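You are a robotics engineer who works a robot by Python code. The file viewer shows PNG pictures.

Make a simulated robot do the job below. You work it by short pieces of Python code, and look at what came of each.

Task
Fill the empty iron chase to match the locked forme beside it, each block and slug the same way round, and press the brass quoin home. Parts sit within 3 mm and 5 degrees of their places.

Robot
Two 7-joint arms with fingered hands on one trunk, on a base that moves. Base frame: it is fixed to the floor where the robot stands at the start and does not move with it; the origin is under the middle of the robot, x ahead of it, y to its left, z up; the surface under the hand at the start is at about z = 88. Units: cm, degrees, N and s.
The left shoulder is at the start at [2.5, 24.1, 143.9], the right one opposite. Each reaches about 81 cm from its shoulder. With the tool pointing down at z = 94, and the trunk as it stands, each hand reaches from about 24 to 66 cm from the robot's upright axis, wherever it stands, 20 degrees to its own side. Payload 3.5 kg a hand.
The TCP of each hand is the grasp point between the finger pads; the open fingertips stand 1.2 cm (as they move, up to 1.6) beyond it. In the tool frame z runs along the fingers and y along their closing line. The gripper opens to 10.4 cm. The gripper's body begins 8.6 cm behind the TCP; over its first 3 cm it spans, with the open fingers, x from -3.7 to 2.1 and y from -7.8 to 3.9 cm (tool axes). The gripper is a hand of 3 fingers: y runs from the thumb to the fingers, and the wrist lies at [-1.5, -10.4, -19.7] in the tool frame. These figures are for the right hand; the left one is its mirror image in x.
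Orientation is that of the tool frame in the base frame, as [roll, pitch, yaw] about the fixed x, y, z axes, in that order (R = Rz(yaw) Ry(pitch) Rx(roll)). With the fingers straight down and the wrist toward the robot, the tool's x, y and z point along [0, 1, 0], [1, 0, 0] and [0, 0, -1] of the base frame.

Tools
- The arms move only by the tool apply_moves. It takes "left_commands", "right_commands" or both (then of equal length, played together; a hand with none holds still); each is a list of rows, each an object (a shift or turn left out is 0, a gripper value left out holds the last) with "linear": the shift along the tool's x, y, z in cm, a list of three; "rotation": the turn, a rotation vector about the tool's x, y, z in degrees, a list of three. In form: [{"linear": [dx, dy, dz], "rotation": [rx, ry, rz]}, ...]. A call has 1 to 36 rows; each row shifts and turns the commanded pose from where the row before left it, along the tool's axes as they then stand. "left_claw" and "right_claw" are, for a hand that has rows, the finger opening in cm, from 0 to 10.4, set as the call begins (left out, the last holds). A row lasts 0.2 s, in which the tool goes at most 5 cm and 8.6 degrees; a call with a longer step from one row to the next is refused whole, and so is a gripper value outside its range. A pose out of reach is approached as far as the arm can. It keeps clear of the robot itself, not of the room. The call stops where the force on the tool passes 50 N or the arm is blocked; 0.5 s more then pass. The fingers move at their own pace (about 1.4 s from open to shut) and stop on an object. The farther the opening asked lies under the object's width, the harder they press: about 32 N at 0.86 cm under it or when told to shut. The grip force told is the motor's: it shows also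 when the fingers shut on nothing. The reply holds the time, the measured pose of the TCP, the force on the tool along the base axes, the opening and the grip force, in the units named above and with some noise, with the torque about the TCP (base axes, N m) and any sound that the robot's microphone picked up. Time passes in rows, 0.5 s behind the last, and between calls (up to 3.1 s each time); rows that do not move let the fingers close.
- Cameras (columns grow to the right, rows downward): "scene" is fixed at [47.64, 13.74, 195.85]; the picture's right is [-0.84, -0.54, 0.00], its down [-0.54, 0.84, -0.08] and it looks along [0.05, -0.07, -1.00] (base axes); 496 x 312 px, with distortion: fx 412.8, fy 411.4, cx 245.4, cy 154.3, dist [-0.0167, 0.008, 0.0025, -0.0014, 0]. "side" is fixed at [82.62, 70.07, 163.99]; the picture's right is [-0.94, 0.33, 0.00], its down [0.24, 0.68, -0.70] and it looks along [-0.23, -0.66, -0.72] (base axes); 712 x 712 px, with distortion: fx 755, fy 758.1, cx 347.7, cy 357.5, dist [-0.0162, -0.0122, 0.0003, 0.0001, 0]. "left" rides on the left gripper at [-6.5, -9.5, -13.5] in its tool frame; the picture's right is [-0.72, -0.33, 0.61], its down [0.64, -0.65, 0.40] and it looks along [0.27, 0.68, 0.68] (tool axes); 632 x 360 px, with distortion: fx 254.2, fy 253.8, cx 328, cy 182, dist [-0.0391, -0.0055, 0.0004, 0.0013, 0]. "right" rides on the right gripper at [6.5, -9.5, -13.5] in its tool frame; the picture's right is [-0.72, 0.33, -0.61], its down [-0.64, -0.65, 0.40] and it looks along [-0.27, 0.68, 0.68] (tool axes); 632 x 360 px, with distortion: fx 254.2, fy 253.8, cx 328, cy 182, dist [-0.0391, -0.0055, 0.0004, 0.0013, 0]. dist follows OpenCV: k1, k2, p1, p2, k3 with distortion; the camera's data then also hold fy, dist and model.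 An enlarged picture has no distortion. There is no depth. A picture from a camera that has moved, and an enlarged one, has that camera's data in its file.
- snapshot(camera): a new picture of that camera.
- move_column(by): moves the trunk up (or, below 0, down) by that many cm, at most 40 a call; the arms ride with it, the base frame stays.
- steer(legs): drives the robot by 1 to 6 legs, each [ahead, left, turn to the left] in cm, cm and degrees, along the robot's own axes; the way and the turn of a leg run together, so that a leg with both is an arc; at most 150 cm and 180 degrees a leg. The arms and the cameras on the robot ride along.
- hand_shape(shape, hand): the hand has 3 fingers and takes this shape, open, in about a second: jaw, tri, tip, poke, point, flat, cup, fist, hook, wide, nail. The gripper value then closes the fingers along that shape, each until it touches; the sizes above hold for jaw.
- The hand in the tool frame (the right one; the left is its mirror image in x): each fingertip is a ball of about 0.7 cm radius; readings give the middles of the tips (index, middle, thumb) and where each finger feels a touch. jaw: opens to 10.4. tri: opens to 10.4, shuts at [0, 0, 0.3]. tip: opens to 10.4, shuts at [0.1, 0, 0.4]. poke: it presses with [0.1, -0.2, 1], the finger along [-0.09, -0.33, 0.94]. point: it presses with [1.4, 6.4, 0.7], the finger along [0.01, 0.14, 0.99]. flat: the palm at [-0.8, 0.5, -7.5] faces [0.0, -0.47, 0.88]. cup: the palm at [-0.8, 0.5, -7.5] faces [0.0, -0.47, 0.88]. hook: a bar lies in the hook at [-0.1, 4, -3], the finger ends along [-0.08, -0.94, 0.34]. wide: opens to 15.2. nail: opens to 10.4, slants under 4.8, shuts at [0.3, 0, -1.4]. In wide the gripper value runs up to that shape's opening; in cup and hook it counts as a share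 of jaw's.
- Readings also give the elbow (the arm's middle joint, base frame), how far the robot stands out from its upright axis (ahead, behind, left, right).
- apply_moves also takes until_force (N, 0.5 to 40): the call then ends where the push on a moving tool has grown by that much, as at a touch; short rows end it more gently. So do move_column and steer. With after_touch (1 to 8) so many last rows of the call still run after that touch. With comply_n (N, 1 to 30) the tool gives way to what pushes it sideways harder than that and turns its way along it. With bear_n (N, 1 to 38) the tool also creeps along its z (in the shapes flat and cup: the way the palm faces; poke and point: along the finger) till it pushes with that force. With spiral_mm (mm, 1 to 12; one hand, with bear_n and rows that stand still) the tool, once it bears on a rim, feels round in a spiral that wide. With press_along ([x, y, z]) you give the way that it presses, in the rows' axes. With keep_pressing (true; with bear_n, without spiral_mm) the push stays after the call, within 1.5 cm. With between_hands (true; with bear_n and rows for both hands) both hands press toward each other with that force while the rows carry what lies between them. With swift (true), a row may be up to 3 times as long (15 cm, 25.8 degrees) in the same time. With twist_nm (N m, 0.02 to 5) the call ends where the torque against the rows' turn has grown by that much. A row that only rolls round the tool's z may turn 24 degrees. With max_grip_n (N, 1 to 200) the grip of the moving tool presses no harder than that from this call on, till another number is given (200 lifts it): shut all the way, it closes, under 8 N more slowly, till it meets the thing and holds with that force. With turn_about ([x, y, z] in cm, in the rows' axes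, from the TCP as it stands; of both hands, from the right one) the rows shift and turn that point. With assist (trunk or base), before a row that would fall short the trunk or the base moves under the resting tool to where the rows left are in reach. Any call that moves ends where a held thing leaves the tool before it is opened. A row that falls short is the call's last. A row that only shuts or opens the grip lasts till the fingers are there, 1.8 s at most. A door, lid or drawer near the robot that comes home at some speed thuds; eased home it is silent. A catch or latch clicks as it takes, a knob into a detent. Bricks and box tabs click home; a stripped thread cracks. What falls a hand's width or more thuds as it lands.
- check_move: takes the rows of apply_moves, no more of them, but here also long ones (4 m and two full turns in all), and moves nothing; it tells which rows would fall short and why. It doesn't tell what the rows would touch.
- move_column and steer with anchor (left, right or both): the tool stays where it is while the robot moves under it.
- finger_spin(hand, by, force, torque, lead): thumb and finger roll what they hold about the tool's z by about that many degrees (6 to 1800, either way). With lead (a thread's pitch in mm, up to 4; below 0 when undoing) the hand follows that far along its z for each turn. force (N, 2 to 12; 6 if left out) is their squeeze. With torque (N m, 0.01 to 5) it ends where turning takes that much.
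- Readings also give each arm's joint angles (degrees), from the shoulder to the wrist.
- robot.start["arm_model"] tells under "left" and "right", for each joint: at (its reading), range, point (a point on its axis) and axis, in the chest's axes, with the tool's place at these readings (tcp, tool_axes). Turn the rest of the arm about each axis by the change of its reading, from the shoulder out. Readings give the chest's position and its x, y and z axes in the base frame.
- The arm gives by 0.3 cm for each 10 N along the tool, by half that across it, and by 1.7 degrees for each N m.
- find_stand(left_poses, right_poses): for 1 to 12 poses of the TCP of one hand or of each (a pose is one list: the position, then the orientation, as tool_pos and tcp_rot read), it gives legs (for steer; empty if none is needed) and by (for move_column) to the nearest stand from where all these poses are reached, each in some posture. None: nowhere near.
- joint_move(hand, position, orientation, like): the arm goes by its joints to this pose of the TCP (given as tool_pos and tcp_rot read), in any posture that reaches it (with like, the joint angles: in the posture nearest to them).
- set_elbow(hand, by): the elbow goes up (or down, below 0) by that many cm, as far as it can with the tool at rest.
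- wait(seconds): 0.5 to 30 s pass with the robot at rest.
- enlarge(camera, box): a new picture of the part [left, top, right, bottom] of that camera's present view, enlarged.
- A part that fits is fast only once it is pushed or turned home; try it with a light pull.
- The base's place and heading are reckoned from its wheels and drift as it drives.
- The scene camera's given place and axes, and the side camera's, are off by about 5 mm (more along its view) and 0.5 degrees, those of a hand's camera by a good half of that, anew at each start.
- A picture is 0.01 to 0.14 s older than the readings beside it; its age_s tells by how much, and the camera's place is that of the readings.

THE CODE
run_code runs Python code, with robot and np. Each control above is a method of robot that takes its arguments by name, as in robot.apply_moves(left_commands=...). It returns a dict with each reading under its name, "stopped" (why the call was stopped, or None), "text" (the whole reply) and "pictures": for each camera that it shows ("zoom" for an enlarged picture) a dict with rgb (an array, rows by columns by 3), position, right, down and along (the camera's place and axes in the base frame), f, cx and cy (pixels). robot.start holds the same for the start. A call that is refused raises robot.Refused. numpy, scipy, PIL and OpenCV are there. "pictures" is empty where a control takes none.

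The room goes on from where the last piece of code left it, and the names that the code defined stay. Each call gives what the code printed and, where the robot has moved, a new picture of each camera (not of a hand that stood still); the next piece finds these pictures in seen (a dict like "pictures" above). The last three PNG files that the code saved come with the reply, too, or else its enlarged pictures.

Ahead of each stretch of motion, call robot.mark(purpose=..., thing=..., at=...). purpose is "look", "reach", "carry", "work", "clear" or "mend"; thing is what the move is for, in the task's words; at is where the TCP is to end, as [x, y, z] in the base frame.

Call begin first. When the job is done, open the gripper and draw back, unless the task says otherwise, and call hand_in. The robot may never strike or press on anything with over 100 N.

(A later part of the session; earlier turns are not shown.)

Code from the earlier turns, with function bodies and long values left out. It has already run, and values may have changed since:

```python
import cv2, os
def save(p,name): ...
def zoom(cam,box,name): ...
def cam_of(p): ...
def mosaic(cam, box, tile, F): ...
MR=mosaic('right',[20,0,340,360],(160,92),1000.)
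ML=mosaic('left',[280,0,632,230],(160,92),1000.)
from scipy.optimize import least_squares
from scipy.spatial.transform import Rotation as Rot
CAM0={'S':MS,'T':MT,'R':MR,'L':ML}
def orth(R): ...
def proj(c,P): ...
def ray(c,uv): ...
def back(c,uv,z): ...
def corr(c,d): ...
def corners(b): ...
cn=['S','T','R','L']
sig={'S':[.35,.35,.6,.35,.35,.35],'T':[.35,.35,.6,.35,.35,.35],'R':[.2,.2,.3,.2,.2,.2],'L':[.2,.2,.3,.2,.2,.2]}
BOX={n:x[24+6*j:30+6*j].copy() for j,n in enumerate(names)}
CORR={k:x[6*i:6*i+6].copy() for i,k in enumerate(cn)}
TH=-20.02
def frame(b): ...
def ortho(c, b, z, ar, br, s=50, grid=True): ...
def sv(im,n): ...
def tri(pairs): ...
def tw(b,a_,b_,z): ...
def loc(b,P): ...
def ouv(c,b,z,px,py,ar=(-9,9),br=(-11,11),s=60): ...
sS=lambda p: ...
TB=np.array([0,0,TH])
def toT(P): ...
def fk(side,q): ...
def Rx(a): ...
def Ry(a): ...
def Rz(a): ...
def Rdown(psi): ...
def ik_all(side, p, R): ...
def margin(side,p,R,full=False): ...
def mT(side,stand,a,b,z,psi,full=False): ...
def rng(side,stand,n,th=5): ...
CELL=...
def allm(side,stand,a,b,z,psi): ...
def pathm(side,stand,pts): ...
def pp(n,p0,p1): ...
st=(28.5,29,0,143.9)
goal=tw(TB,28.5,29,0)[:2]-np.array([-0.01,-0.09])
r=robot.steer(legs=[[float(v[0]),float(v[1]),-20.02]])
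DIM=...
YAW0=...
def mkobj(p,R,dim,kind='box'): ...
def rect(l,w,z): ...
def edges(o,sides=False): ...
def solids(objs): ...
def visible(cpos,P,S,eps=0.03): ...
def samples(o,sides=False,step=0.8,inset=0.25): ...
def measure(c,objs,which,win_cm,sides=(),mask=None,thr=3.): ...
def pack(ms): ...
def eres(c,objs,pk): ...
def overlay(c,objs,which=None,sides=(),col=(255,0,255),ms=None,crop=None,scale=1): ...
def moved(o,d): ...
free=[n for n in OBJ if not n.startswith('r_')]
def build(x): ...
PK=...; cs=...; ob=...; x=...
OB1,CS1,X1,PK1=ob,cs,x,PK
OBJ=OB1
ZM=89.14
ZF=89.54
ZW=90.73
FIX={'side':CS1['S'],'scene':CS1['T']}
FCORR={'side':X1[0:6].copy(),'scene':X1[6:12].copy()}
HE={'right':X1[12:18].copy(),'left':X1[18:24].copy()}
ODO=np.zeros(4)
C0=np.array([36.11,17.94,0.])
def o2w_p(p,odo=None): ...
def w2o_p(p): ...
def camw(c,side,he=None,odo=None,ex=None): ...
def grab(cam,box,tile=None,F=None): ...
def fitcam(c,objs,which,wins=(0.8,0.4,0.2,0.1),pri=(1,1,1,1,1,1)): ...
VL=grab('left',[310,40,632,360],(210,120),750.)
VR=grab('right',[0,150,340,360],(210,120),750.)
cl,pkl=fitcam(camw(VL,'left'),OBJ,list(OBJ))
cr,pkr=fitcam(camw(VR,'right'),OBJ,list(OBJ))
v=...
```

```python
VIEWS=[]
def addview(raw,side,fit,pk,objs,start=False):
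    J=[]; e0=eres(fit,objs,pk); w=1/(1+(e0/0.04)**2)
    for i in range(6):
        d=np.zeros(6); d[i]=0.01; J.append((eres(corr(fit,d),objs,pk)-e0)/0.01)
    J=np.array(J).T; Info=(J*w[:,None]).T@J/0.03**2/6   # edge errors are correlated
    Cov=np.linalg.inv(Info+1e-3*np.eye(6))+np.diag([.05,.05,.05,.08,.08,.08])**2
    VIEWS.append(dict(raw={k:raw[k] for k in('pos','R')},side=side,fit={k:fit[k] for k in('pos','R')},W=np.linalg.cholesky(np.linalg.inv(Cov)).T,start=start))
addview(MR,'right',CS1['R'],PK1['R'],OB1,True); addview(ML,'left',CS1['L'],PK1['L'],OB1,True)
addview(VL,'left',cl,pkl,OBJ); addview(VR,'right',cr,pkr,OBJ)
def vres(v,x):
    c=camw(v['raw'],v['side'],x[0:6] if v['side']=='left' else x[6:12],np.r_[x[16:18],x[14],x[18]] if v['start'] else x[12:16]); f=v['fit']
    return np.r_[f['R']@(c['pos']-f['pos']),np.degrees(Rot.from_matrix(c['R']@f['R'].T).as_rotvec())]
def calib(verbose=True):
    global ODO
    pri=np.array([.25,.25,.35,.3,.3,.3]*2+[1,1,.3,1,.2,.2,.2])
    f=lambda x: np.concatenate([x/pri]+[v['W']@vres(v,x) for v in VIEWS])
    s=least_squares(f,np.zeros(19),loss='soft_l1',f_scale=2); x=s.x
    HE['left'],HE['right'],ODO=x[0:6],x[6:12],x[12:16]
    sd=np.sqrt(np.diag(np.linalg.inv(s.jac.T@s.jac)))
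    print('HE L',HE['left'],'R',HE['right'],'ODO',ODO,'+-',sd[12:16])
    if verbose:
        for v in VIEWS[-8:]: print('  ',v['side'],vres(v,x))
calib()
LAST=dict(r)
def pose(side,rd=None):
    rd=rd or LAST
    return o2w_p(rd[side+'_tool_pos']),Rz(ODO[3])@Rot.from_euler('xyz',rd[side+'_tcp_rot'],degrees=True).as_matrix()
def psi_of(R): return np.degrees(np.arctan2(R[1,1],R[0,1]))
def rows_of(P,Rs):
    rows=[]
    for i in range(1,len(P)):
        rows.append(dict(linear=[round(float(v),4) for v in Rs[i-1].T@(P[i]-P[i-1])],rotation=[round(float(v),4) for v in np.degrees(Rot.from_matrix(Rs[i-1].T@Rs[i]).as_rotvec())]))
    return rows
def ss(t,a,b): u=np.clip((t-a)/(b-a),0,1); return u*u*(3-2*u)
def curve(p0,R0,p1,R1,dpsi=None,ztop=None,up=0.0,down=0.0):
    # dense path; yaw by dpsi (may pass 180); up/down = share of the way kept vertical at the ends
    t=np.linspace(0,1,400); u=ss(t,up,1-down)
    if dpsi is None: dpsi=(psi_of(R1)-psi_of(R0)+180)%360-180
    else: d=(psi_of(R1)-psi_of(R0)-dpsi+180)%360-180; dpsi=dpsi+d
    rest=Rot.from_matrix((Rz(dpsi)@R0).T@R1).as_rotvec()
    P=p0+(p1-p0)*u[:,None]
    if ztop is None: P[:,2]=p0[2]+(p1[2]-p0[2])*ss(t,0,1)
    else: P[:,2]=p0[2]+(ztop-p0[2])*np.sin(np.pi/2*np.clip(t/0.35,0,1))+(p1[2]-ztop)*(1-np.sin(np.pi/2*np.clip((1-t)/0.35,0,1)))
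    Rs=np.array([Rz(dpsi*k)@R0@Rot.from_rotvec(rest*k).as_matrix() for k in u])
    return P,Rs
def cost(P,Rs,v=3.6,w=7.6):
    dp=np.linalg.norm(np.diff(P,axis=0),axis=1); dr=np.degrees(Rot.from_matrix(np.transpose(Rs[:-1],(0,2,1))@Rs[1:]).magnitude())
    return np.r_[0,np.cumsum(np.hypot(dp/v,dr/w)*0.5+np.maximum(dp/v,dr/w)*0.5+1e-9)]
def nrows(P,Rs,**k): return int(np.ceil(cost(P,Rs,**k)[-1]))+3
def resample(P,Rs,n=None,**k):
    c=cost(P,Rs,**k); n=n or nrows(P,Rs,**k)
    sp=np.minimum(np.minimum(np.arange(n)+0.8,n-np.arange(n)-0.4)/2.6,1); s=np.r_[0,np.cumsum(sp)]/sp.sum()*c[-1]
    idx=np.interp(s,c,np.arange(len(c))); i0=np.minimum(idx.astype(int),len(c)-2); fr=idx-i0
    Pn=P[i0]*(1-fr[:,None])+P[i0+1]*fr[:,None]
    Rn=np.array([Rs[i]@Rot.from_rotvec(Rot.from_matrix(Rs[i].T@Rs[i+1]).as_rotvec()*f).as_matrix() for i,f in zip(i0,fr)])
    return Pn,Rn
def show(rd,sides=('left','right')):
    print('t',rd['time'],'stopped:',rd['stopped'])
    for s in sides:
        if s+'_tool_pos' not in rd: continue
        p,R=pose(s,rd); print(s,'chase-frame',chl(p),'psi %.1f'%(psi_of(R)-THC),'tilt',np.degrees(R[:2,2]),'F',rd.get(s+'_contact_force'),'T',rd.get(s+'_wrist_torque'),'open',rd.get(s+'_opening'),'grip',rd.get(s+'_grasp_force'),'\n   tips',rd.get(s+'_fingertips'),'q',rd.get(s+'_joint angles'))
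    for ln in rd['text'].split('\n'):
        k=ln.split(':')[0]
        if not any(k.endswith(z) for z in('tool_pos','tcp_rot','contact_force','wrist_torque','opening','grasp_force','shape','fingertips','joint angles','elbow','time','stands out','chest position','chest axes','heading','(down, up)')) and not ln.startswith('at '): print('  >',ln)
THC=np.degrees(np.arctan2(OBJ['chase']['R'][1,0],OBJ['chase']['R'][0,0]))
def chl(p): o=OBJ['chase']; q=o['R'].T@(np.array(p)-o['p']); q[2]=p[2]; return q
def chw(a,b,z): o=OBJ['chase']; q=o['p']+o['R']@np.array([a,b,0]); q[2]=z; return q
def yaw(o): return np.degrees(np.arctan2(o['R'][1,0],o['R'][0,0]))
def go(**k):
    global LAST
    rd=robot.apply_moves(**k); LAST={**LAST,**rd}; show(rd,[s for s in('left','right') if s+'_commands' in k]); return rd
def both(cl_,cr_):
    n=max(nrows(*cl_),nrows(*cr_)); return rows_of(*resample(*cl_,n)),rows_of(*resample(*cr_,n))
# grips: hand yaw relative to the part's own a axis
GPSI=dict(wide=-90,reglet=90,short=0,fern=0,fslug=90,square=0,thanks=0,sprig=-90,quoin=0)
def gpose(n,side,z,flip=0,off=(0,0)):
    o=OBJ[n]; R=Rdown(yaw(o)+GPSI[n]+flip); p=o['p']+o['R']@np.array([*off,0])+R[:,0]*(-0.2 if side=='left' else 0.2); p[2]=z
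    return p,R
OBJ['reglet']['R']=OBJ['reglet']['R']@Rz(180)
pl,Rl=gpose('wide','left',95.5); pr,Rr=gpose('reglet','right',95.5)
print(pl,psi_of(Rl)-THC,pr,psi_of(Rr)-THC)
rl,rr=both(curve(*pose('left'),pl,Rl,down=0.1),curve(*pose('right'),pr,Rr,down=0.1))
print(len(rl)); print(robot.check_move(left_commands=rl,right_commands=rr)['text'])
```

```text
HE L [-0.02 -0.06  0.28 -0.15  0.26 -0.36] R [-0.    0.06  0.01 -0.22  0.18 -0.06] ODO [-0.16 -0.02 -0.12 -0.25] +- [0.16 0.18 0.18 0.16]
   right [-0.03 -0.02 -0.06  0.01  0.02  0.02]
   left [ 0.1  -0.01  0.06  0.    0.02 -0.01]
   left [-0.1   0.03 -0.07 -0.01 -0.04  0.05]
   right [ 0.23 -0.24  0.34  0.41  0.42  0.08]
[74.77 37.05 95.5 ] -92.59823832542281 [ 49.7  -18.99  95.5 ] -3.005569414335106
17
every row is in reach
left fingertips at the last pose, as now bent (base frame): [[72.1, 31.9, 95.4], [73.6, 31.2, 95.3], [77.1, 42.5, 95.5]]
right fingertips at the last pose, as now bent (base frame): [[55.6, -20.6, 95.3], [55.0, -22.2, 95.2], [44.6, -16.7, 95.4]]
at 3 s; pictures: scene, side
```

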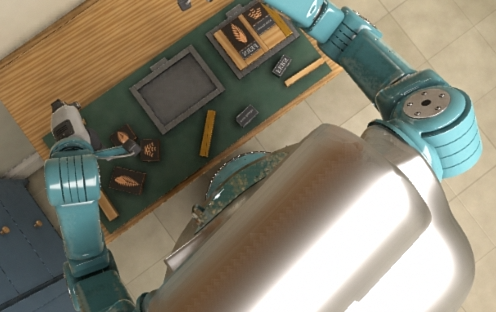

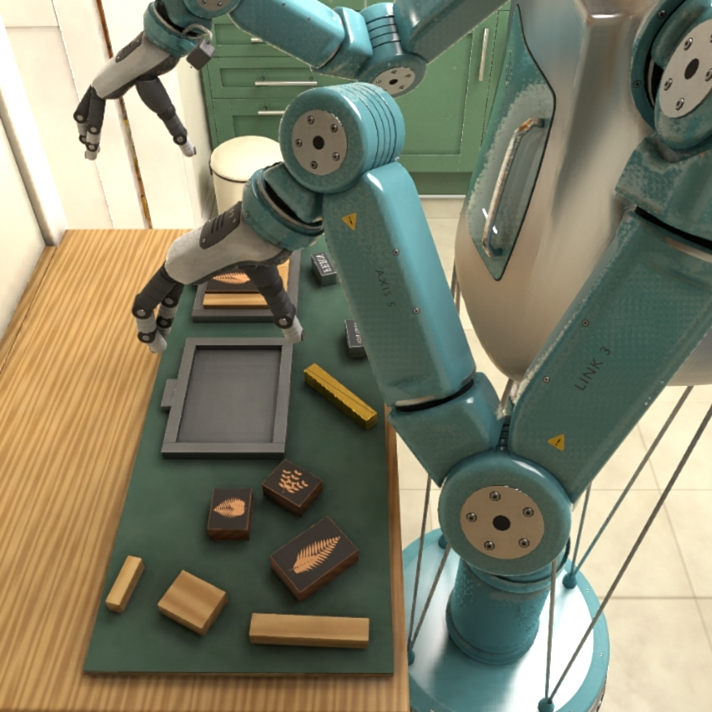

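```python
robot.mark(purpose='reach',thing='wide wooden furniture (left hand) and thin reglet (right hand)',at=[float(v) for v in w2o_p(pl)])
rd=go(left_commands=rl,right_commands=rr,left_claw=3.6,right_claw=3.0)
print(pose('left')[0]-pl,pose('right')[0]-pr)
```

```text
t 6.7 stopped: None
left chase-frame [-11.72  31.95  95.59] psi -92.7 tilt [ 0.15 -0.17] F [0.1, -0.1, 0.0] T [-0.01, 0.04, -0.02] open 3.52 grip 0.1 
   tips [[-0.59, 2.5, 0.32], [1.14, 2.49, 0.41], [0.03, -2.57, 0.26]] q [1.6, 47.2, -17.7, 91.6, 83.6, -74.6, -88.5]
right chase-frame [-16.01 -29.04  95.52] psi -2.6 tilt [ 0.37 -0.15] F [0.6, -0.4, -0.2] T [-0.04, 0.02, 0.01] open 3.09 grip 0.1 
   tips [[0.53, 2.28, 0.43], [-1.11, 2.16, 0.42], [-0.02, -2.3, 0.21]] q [-34.7, 39.3, -9.9, 124.6, -0.3, -48.8, 42.7]
  > left joints allow a turn about the tool's z of: [170.0, -120.0]
  > right joints allow a turn about the tool's z of: [60.0, -50.0]
[-0.06 -0.15  0.09] [0.1  0.05 0.02]
at 7 s; pictures: scene, right, left, side
```

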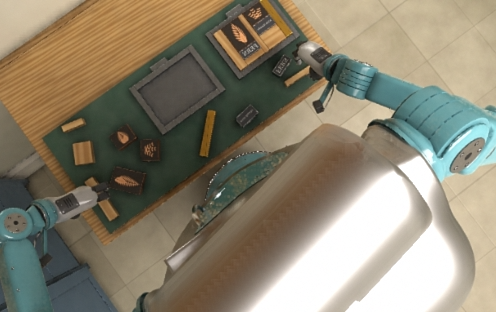

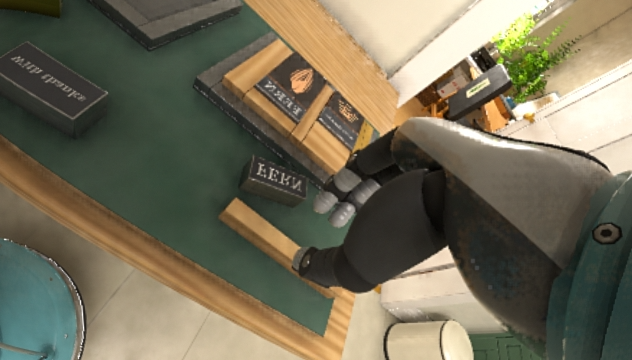

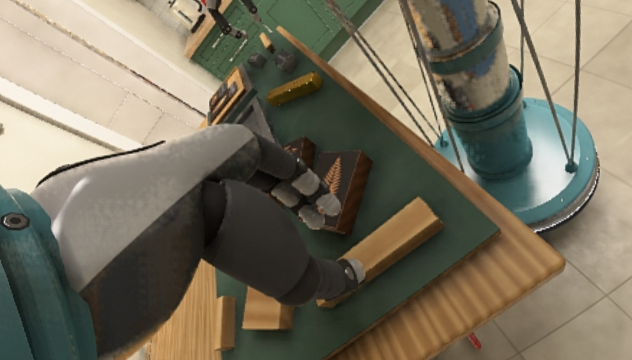

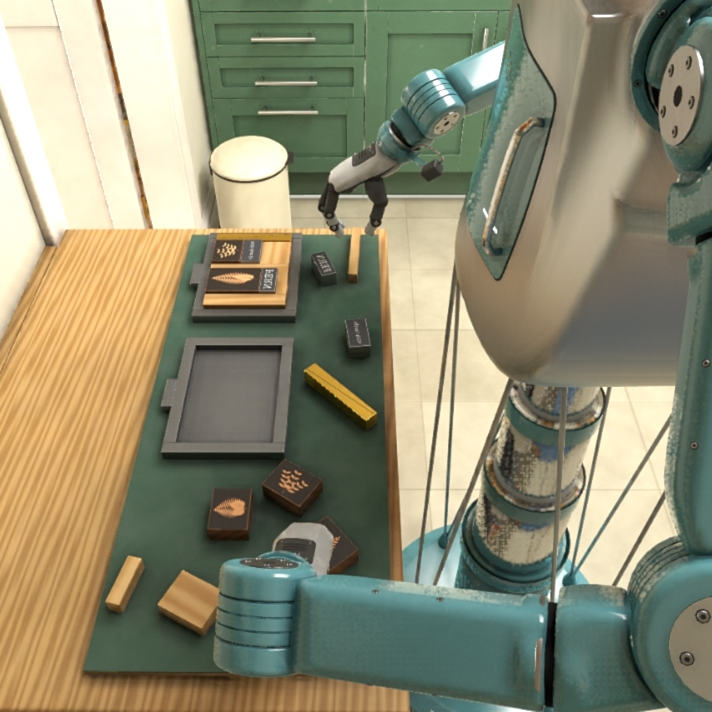

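```python
def tipsw(side,rd=None):
    rd=rd or LAST; p,R=pose(side,rd); return p+np.array(rd[side+'_fingertips'])@R.T
def drawtips(im,c,side,scale=1,r=0.7):
    for t in tipsw(side):
        u=(proj(c,t)[0]+.5)*scale-.5; d=(t-c['pos'])@c['R'][2]
        if d>1 and abs(u).max()<1e4: cv2.circle(im,(int(u[0]*8),int(u[1]*8)),int(8*r*c['f']/d*scale),(0,255,0),1,cv2.LINE_AA,3)
    return im
def fixw(c): return corr(c,FCORR[c['name']])
def boxfor(cam,P,half):
    f0={'side':(755,347.7,357.5,712,712),'scene':(412.8,245.4,154.3,496,312)}[cam]
    c=dict(FIX[cam]); c.update(f=f0[0],cx=f0[1],cy=f0[2]); u=proj(c,P)[0]
    hw,hh=(half,half) if cam=='side' else (half,half*312/496)
    return [int(max(0,u[0]-hw)),int(max(0,u[1]-hh)),int(min(f0[3],u[0]+hw)),int(min(f0[4],u[1]+hh))]
VL=grab('left',[190,20,520,360],(210,120),750.); VR=grab('right',[0,0,400,350],(210,120),750.)
cl,pkl=fitcam(camw(VL,'left'),OBJ,list(OBJ),wins=(0.5,0.3,0.15,0.1)); cr,pkr=fitcam(camw(VR,'right'),OBJ,list(OBJ),wins=(0.5,0.3,0.15,0.1))
addview(VL,'left',cl,pkl,OBJ); addview(VR,'right',cr,pkr,OBJ); calib()
sv(drawtips(overlay(cl,OBJ),cl,'left'),'ovl.png'); sv(drawtips(overlay(cr,OBJ),cr,'right'),'ovr.png')
a=fixw(grab('side',boxfor('side',pose('right')[0],60))); b=fixw(grab('scene',boxfor('scene',pose('left')[0],42))); c=fixw(grab('scene',boxfor('scene',pose('right')[0],42)))
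im=np.zeros((712,712+496,3),np.uint8); im[:,:712]=drawtips(overlay(a,OBJ),a,'right'); im[:312,712:]=drawtips(overlay(b,OBJ),b,'left'); im[312:624,712:]=drawtips(overlay(c,OBJ),c,'right'); sv(im,'ovf.png')
```

```text
left 8 (1055, 1042, 3)
right 12 (1291, 1460, 3)
left fit [ 0.36 -0.22 -0.06  0.02 -0.    0.09] 576 med 0.024 inl 0.74
right fit [0.   0.01 0.01 0.13 0.11 0.13] 406 med 0.015 inl 0.89
HE L [ 0.09 -0.23  0.36 -0.19  0.24 -0.37] R [ 0.14  0.07  0.15 -0.14  0.19 -0.06] ODO [-0.27  0.15 -0.11 -0.17] +- [0.06 0.11 0.18 0.11]
   right [-0.03 -0.02 -0.04  0.07  0.04  0.04]
   left [ 0.16 -0.    0.09 -0.02  0.01  0.01]
   left [-0.04  0.07 -0.07 -0.01 -0.03  0.1 ]
   right [ 0.21 -0.25  0.33  0.45  0.45  0.13]
   left [-0.04 -0.   -0.03 -0.01  0.02 -0.04]
   right [ 0.   -0.    0.   -0.09 -0.07 -0.07]
at 7 s; pictures: ovl.png, ovr.png, ovf.png
```

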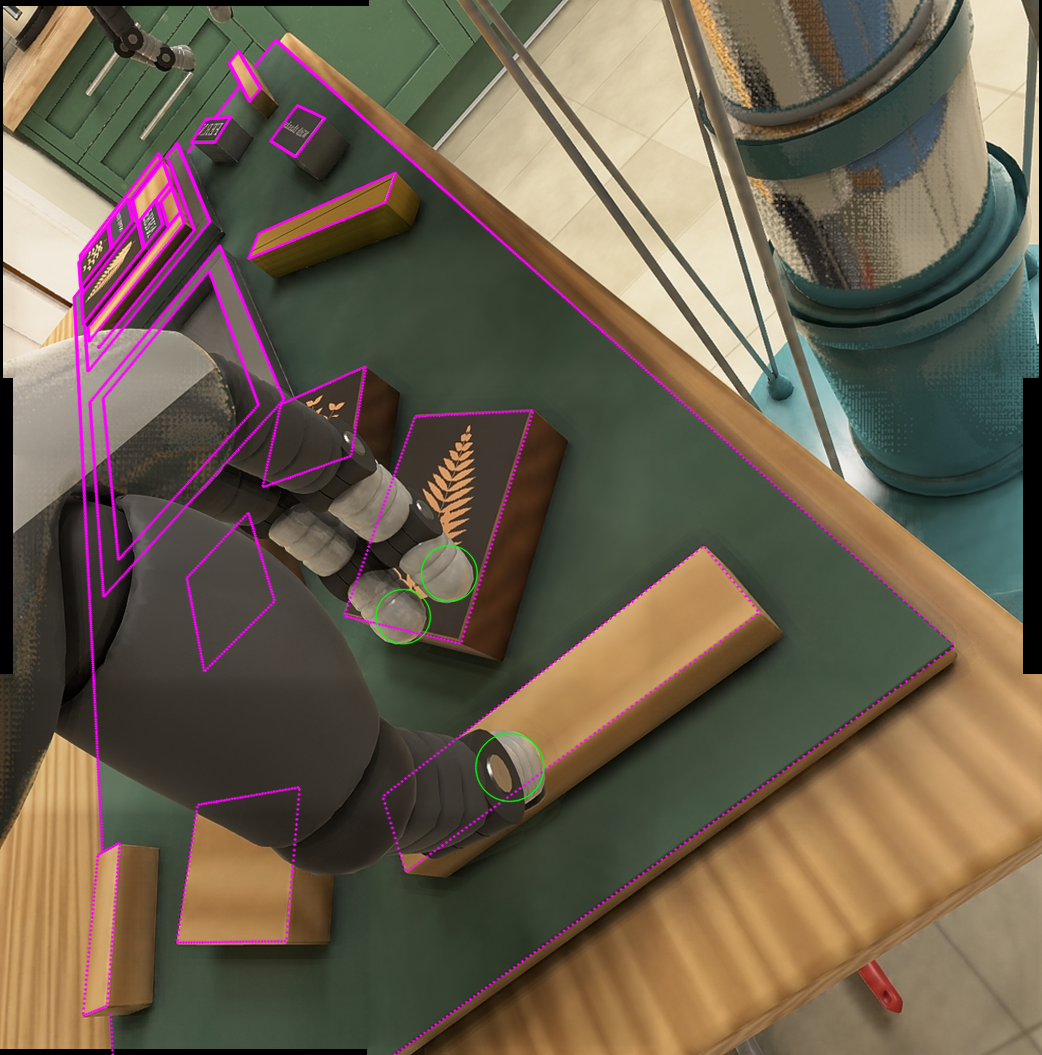

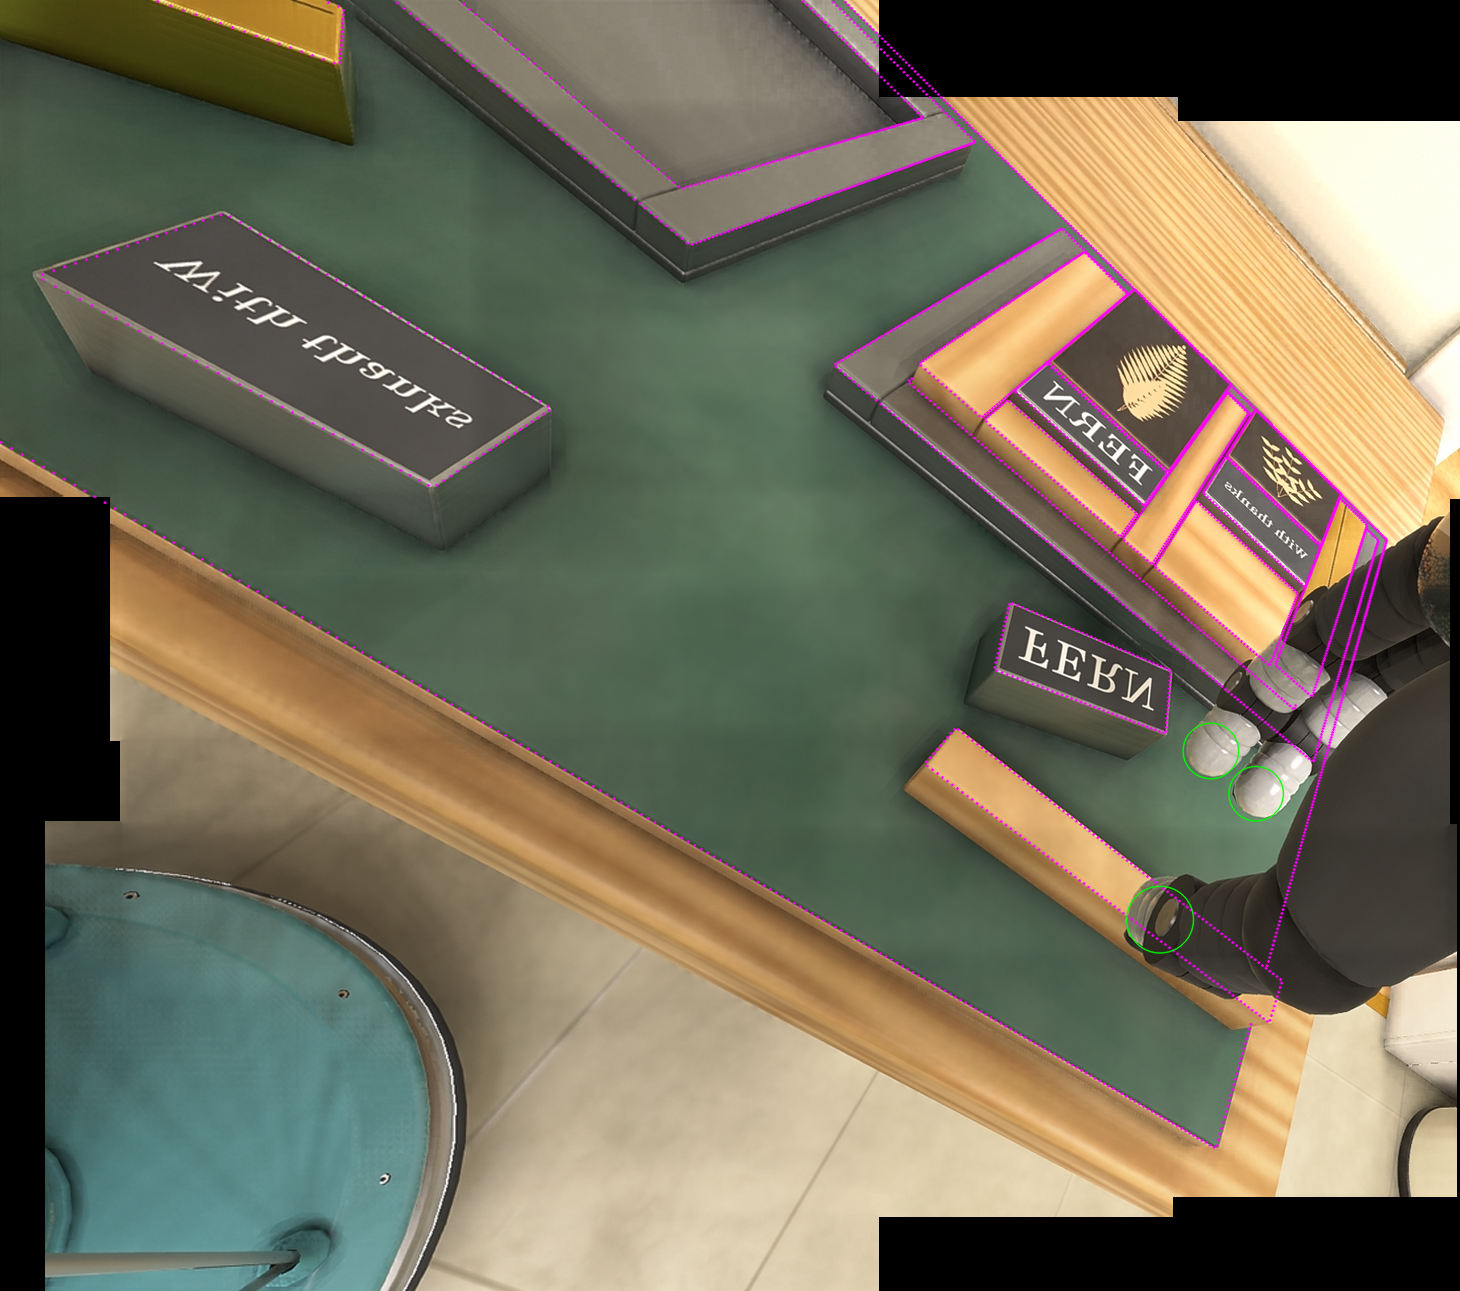

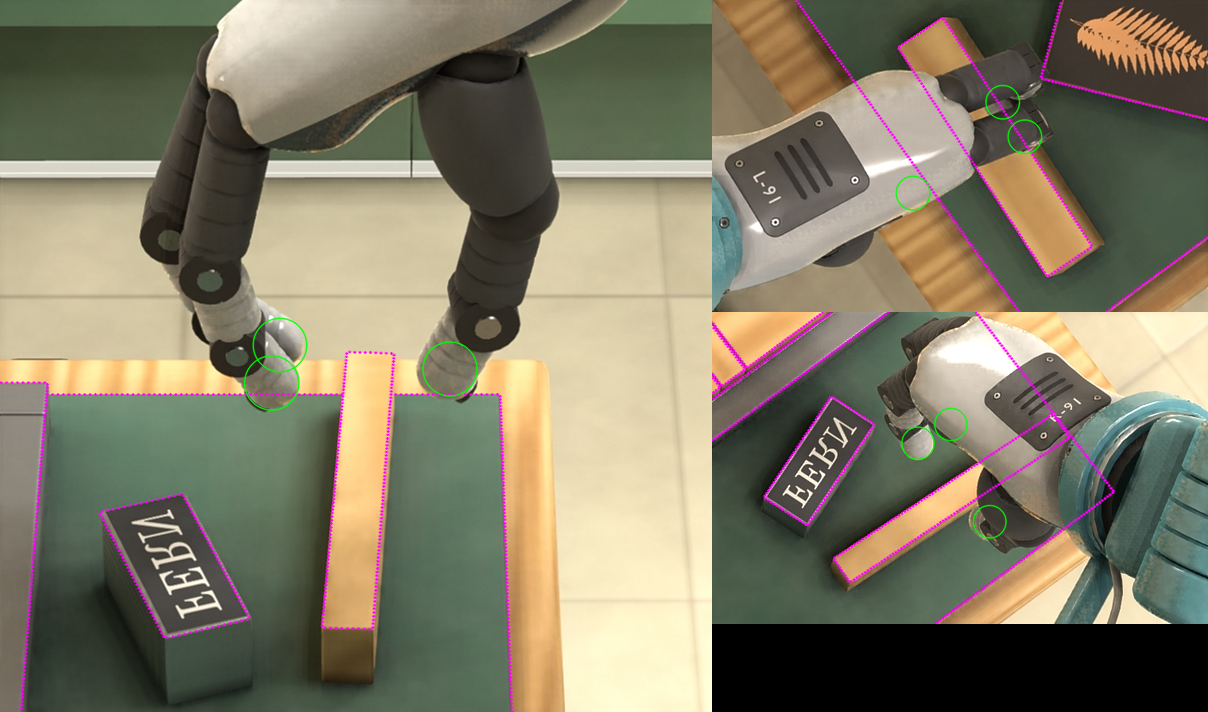

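```python
def boxdist(o,P):
    l,w,h=o['dim']; q=(np.atleast_2d(P)-o['p'])@o['R']; d=np.maximum(np.maximum(np.array([-l/2,-w/2,-h])-q,q-np.array([l/2,w/2,0])),0); return np.linalg.norm(d,axis=1)
def fingerpts(side,opening):
    sx=-1 if side=='left' else 1; y=opening/2+0.72; pts=[]
    for x in (0.57*sx,-1.12*sx):
        for k in np.linspace(0,1,4): pts.append((x,y+0.95*k,0.4-1.5*k,0.78))
        pts.append((x,y+1.6,-3.4,0.9))
    for k in np.linspace(0,1,4): pts.append((0,-y-0.05-0.95*k,0.25-1.7*k,0.88))
    return np.array(pts)
def clear(side,p,R,opening,skip=()):
    F=fingerpts(side,opening); W=p+F[:,:3]@R.T; out={}
    for n,o in OBJ.items():
        if o['kind']!='box' or n in skip: continue
        d=(boxdist(o,W)-F[:,3]).min()
        if d<1.5: out[n]=round(float(d),2)
    return out
pl,Rl=gpose('wide','left',OBJ['wide']['p'][2]-0.35+0.26); pr,Rr=gpose('reglet','right',OBJ['reglet']['p'][2]-0.42+0.3)
print(clear('left',pl,Rl,3.5),clear('right',pr,Rr,3.1))
print(pl-pose('left')[0],pr-pose('right')[0])
def target(n,z_bottom): return mkobj(chw(*CELL[n],z_bottom+DIM[n][2]),OBJ['chase']['R'],DIM[n])
def rel(o,p,R): return R.T@(o['p']-p),R.T@o['R']
def tool_for(o,g): R=o['R']@g[1].T; return o['p']-R@g[0],R
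for side,n,p,R in (('left','wide',pl,Rl),('right','reglet',pr,Rr)):
    g=rel(OBJ[n],p,R); p2,R2=tool_for(target(n,ZW+0.4),g)
    P,Rs=resample(*curve(p,R,p2,R2,ztop=p[2]+4.5,up=0.1,down=0.08))
    p0,R0=pose(side)
    rows=rows_of(np.r_[[p0],P],np.r_[[R0],Rs]); print(len(rows),robot.check_move(**{side+'_commands':rows})['text'])
```

```text
{'wide': 0.49, 'fern': -0.33} {'fslug': 0.76, 'reglet': 0.79}
[ 0.2  -0.07 -4.55] [-0.04 -0.24 -4.51]
13 every row is in reach
left fingertips at the last pose, as now bent (base frame): [[76.1, 7.6, 92.6], [77.7, 7.0, 92.6], [78.4, 12.2, 92.7]]
19 every row is in reach
right fingertips at the last pose, as now bent (base frame): [[75.0, 4.8, 92.6], [76.6, 4.2, 92.6], [74.0, 0.3, 92.7]]
at 7 s; pictures: scene, side
```

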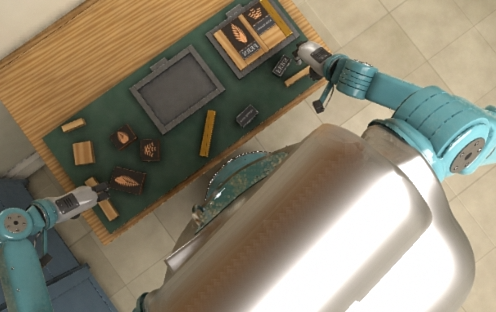

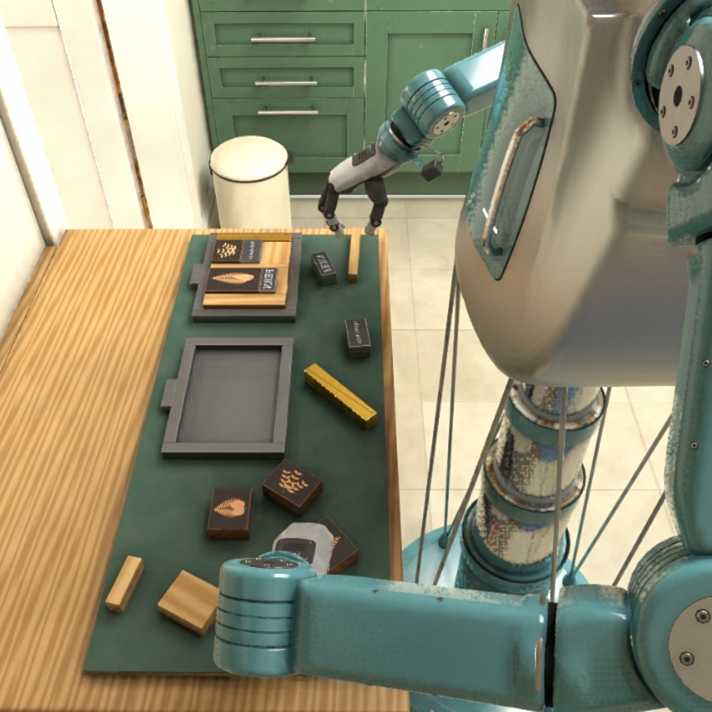

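```python
for off in (-2,-1.5,-1,-0.5,0,0.5,1,1.5,2):
    p,R=gpose('wide','left',pl[2],off=(off,0)); print(off,clear('left',p,R,3.0),clear('left',p,R,2.3))
```

```text
-2 {'wide': 0.24, 'fern': 1.05} {'wide': -0.11, 'fern': 1.3}
-1.5 {'wide': 0.24, 'fern': 0.74} {'wide': -0.11, 'fern': 0.98}
-1 {'wide': 0.24, 'fern': 0.44} {'wide': -0.11, 'fern': 0.67}
-0.5 {'wide': 0.24, 'fern': 0.16} {'wide': -0.11, 'fern': 0.37}
0 {'wide': 0.24, 'fern': -0.15} {'wide': -0.11, 'fern': 0.11}
0.5 {'wide': 0.24, 'fern': -0.26} {'wide': -0.11, 'fern': 0.03}
1 {'wide': 0.24, 'fern': 0.02} {'wide': -0.11, 'fern': 0.23}
1.5 {'wide': 0.24, 'fern': -0.03} {'wide': -0.11, 'fern': 0.2}
2 {'wide': 0.24, 'fern': -0.27} {'wide': -0.11, 'fern': 0.03}
at 7 s; pictures: none, as the robot has not moved
```

```python
def line(side,p1,R1,n=None,v=1.6):
    P,Rs=curve(*pose(side),p1,R1)
    # finish the sideways part early
    t=np.linspace(0,1,len(P)); p0=P[0].copy(); u=ss(t,0,0.7); P[:,:2]=p0[:2]+(p1[:2]-p0[:2])*u[:,None]
    return rows_of(*resample(P,Rs,n or nrows(P,Rs,v=v)-1,v=v))
STILL=dict(linear=[0,0,0],rotation=[0,0,0])
pl,Rl=gpose('wide','left',pl[2],off=(-0.8,0))
robot.mark(purpose='reach',thing='wide wooden furniture',at=[float(v) for v in w2o_p(pl)])
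rd=go(left_commands=line('left',pl,Rl),left_claw=3.1,until_force=6)
print(pose('left')[0]-pl)
if rd['stopped'] is None and np.abs(pose('left')[0]-pl).max()<0.25:
    rd=go(left_commands=[STILL],left_claw=0,max_grip_n=14)
    print(rd['text'])
```

```text
t 9.1 stopped: None
left chase-frame [-12.6   32.16  90.91] psi -92.6 tilt [-0.11  0.26] F [-0.7, 1.0, -0.2] T [-0.02, -0.02, 0.0] open 3.1 grip 0.1 
   tips [[-0.58, 2.19, 0.4], [1.08, 2.21, 0.47], [0.03, -2.35, 0.34]] q [2.3, 43.1, -20.2, 83.0, 81.6, -71.9, -94.8]
  > left_touch: [-, [1.58, 4.25, -0.45], -]
  > left joints allow a turn about the tool's z of: [170.0, -110.0]
[-0.09  0.04 -0.14]
t 10.4 stopped: None
left chase-frame [-12.63  32.15  90.89] psi -92.6 tilt [-0.07  0.35] F [0.1, 0.5, 0.2] T [0.01, 0.0, -0.02] open 1.89 grip 13.7 
   tips [[-0.6, 1.47, 0.39], [1.1, 1.5, 0.38], [0.04, -1.86, 0.35]] q [2.3, 43.1, -20.3, 83.1, 81.5, -71.8, -94.7]
  > left_mean force: [-0.02, 0.11, 0.22]
  > left_touch: [[-0.59, 1.09, 0.42], [1.13, 1.08, 0.35], [-0.07, -1.27, 0.34]]
  > right_mean force: [0.1, -0.04, 0.24]
  > left joints allow a turn about the tool's z of: [170.0, -110.0]
time: 10.4
left_tool_pos: [74.13, 37.36, 91.0]
left_tcp_rot: [-179.7, 0.2, -22.4]
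left_contact_force: [0.1, 0.5, 0.2]
left_mean force: [-0.02, 0.11, 0.22]
left_wrist_torque: [0.01, 0.0, -0.02]
left_opening: 1.89
left_grasp_force: 13.7
left_shape: jaw
left_fingertips: [[-0.6, 1.47, 0.39], [1.1, 1.5, 0.38], [0.04, -1.86, 0.35]]
left_touch: [[-0.59, 1.09, 0.42], [1.13, 1.08, 0.35], [-0.07, -1.27, 0.34]]
left_joint angles: [2.3, 43.1, -20.3, 83.1, 81.5, -71.8, -94.7]
left_elbow: [55.79, 57.46, 121.33]
right_tool_pos: [50.11, -18.87, 95.62]
right_tcp_rot: [179.6, 0.0, 67.6]
right_contact_force: [0.4, 0.1, 0.4]
right_mean force: [0.1, -0.04, 0.24]
right_wrist_torque: [0.01, 0.0, -0.01]
right_opening: 3.09
right_grasp_force: 0.1
right_shape: jaw
right_fingertips: [[0.53, 2.28, 0.43], [-1.11, 2.16, 0.42], [-0.02, -2.3, 0.21]]
right_joint angles: [-34.7, 39.3, -9.9, 124.5, -0.3, -48.8, 42.7]
right_elbow: [13.08, -19.04, 123.16]
left joints allow a turn about the tool's z of: [170.0, -110.0]
trunk travel left (down, up): [-53.3, 22.1]
robot x, y, heading: [36.13, 17.95, -19.7]
stands out: [35.5, 24.0, 51.1, 50.3]
chest position: [36.39, 17.76, 143.89]
chest axes: [[0.9415, -0.3366, -0.015], [0.3367, 0.9416, 0.0], [0.0141, -0.0051, 0.9999]]
at 10 s; pictures: scene, left, side
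```

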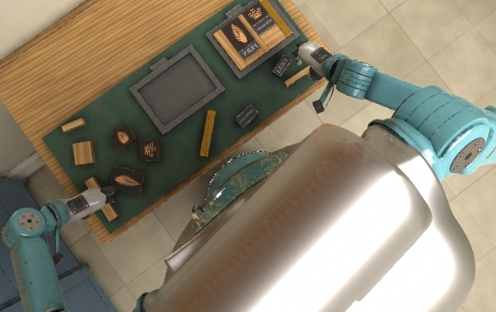

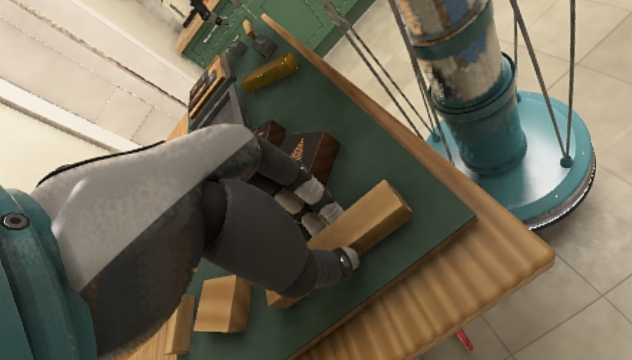

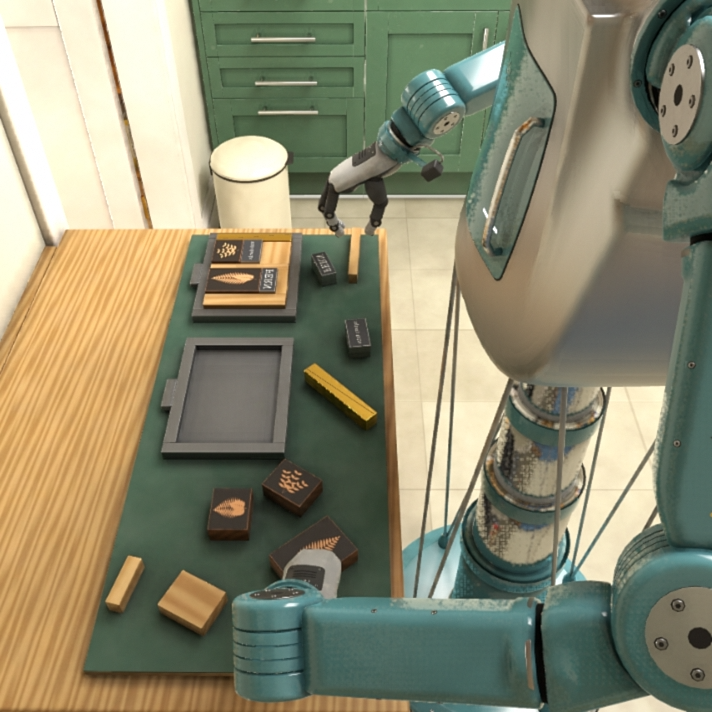

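```python
def mv6(o,d):
    o2=dict(o); o2['p']=o['p']+d[:3]; o2['R']=Rot.from_rotvec(np.radians(d[3:6])).as_matrix()@o['R']; return o2
def fitobj(n,views,objs=None,wins=(0.3,0.15,0.08),flat=True,sides=False,pri=None,quiet=False):
    objs=dict(objs or OBJ); o0=objs[n]; d=np.zeros(6)
    pri=np.array(pri if pri is not None else ([.5,.5,.005,.02,.02,5] if flat else [.5,.5,.3,3,3,5]))
    for win in wins:
        objs[n]=mv6(o0,d); pks=[pack(measure(c,objs,[n],win,sides=[n] if sides else ())) for c in views]
        f=lambda d: np.concatenate([eres(c,{n:mv6(o0,d)},pk)/max(0.025,win/5) for c,pk in zip(views,pks)]+[d/pri])
        s=least_squares(f,d,loss='cauchy',x_scale=[.1,.1,.1,1,1,1]); d=s.x
    o=mv6(o0,d); es=[eres(c,{n:o},pk) for c,pk in zip(views,pks)]
    if not quiet: print(n,'moved',d,'-> chase frame',chl(o['p']),'yaw %.2f'%((yaw(o)-THC+180)%360-180),'tilt(a,b)',np.degrees(OBJ['chase']['R'].T@o['R'][:,2])[:2],[(c['name'],int((np.abs(e)<.05).sum()),len(e)) for c,e in zip(views,es)])
    return o
def handview(side,box=None,skip=(),add=True,F=750.):
    box=box or ([190,60,520,360] if side=='left' else [112,60,442,360])
    V=grab(side,box,(210,120),F); which=[n for n in OBJ if n not in skip]
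    c,pk=fitcam(camw(V,side),OBJ,which,wins=(0.25,0.15,0.1),pri=(.3,.3,.3,.4,.4,.4))
    if add: addview(V,side,c,pk,OBJ)
    return c
def topview(P,half=42): return fixw(grab('scene',boxfor('scene',P,half)))
def sideview(P,half=60): return fixw(grab('side',boxfor('side',P,half)))
def panel(ims,name):
    H=max(i.shape[0] for i in ims); out=np.zeros((H,sum(i.shape[1] for i in ims),3),np.uint8); x0=0
    for i in ims: out[:i.shape[0],x0:x0+i.shape[1]]=i; x0+=i.shape[1]
    sv(out,name)
cl=handview('left',skip=('wide','fern')); calib(False)
t=topview((OBJ['wide']['p']+OBJ['fern']['p'])/2,50); s_=sideview(OBJ['fern']['p'],70)
OBJ['fern']=fitobj('fern',[t,s_,cl]); ow=fitobj('wide',[t,cl],flat=False,sides=True); OBJ['wide']=ow
print(rel(ow,*pose('left')))
sv(drawtips(overlay(cl,OBJ,sides=['wide']),cl,'left'),'ovl.png'); panel([overlay(t,OBJ,scale=2),overlay(s_,OBJ)],'ovf.png')
```

```text
left 6 (927, 1042, 3)
left fit [-0.06 -0.04  0.07 -0.12 -0.02  0.09] 400 med 0.021 inl 0.81
HE L [ 0.06 -0.22  0.38 -0.22  0.24 -0.35] R [ 0.13  0.04  0.16 -0.14  0.19 -0.06] ODO [-0.3   0.13 -0.11 -0.17] +- [0.05 0.1  0.18 0.11]
fern moved [ 0.03 -0.09  0.08  0.    0.   -0.73] -> chase frame [-11.59  23.99  91.61] yaw -141.19 tilt(a,b) [ 0. -0.] [('scene', 14, 28), ('side', 19, 22), ('left', 14, 14)]
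wide moved [ 0.01  0.05  0.08  2.02 -0.71 -0.9 ] -> chase frame [-11.52  32.15  91.22] yaw -3.50 tilt(a,b) [ 0.   -2.14] [('scene', 31, 37), ('left', 29, 37)]
(array([ 1.13, -0.09, -0.33]), array([[ 1.  ,  0.02, -0.  ],
       [ 0.02, -1.  ,  0.03],
       [-0.  , -0.03, -1.  ]]))
at 10 s; pictures: ovl.png, ovf.png
```

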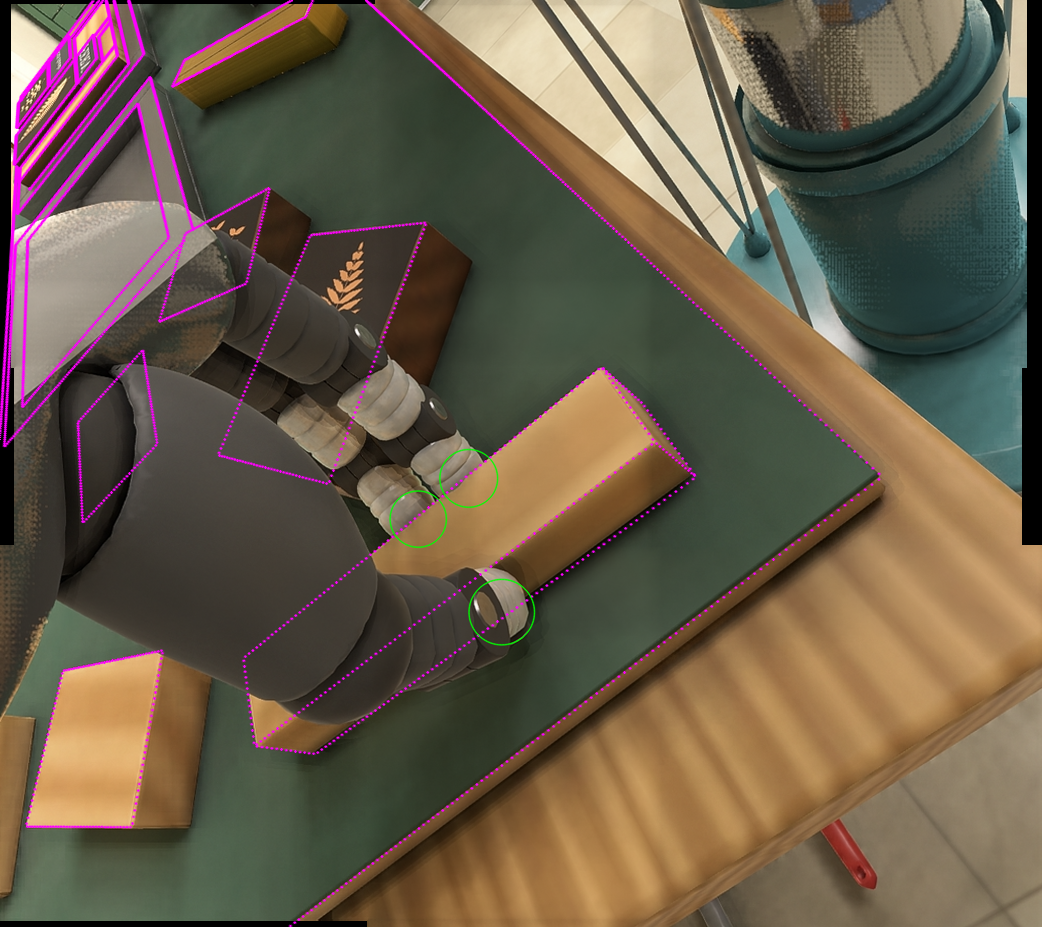

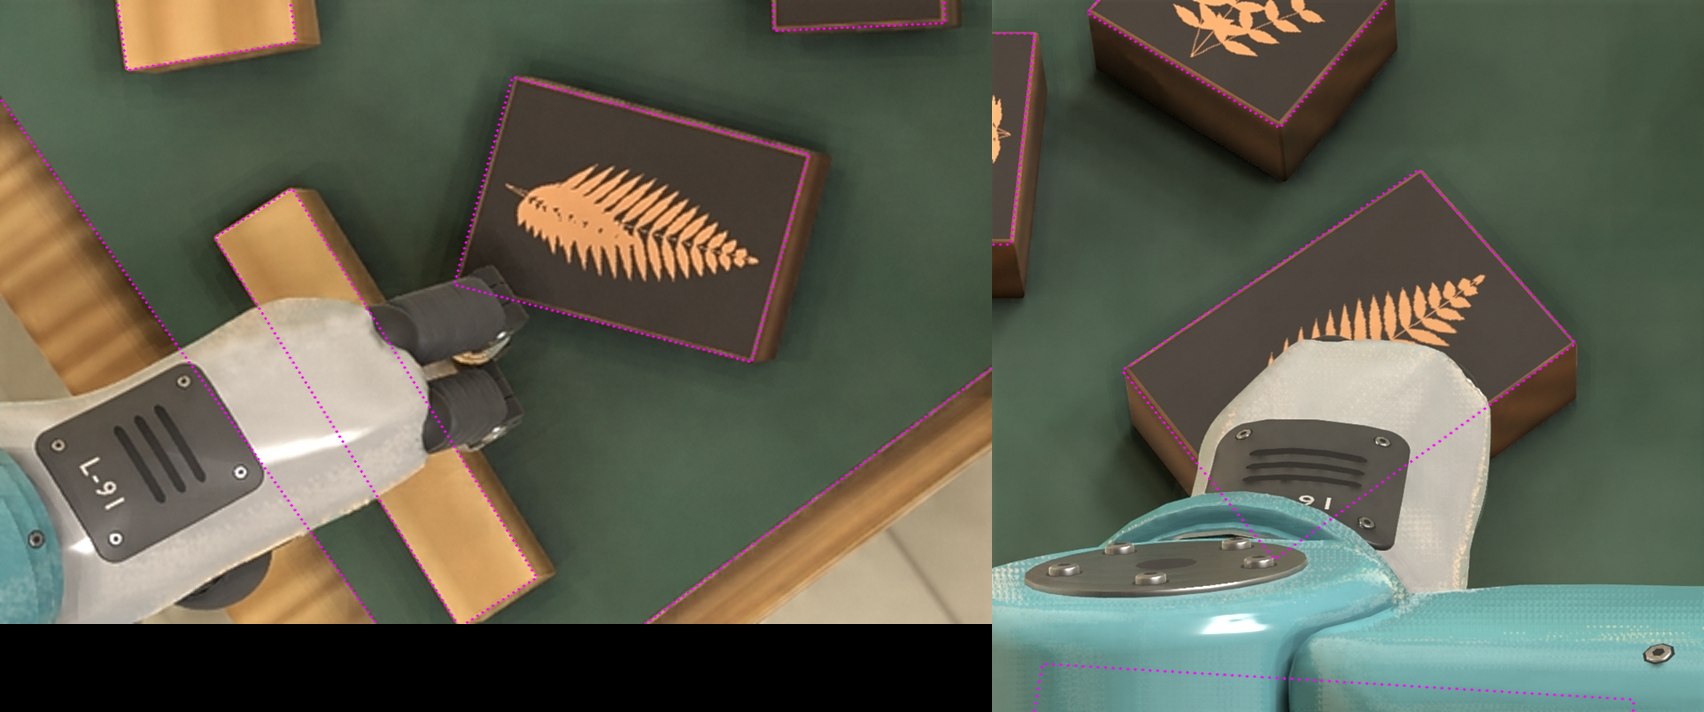

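```python
G={}
def flat(o): return mkobj(o['p'],Rz(yaw(o)),o['dim'])
def carry(side,n,zb,dpsi=None,lift=4.5,run=True,**kw):
    p,R=pose(side); G[n]=rel(OBJ[n],p,R)
    Rf=Rdown(psi_of(R)); p2,R2=tool_for(target(n,zb),rel(flat(OBJ[n]),p,Rf))
    rows=rows_of(*resample(*curve(p,R,p2,R2,dpsi=dpsi,ztop=p[2]+lift,up=0.1,down=0.08),v=3.0,w=7.0))
    if not run: return rows,p2
    robot.mark(purpose='carry',thing=THING[n],at=[float(v) for v in w2o_p(p2)])
    rd=go(**{side+'_commands':rows},**kw); print('err',pose(side)[0]-p2); held(side,n); return rd
def held(side,n):
    p,R=pose(side); OBJ[n]=mkobj(p+R@G[n][0],R@G[n][1],DIM[n])
THING=dict(wide='wide wooden furniture',reglet='thin wooden reglet',short='short wooden furniture',square='square wooden furniture',fern='large fern block',sprig='sprig block',fslug='FERN slug',thanks='With thanks slug',quoin='brass quoin')
rd=carry('left','wide',ZW+0.5)
```

```text
t 13.6 stopped: None
left chase-frame [-0.94  7.3  93.13] psi -89.1 tilt [ 0.12 -0.25] F [-1.3, 0.1, -0.8] T [-0.01, 0.0, -0.02] open 1.77 grip 13.8 
   tips [[-0.65, 1.38, 0.36], [1.17, 1.49, 0.4], [0.04, -1.86, 0.35]] q [27.5, 12.6, -38.0, 68.8, 60.1, -67.8, -69.1]
  > left_touch: [[-0.72, 1.04, 0.44], [1.11, 1.03, 0.4], [-0.02, -1.29, 0.31]]
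  > left joints allow a turn about the tool's z of: [50.0, -70.0]
err [0.21 0.03 0.23]
at 14 s; pictures: scene, left, side
```

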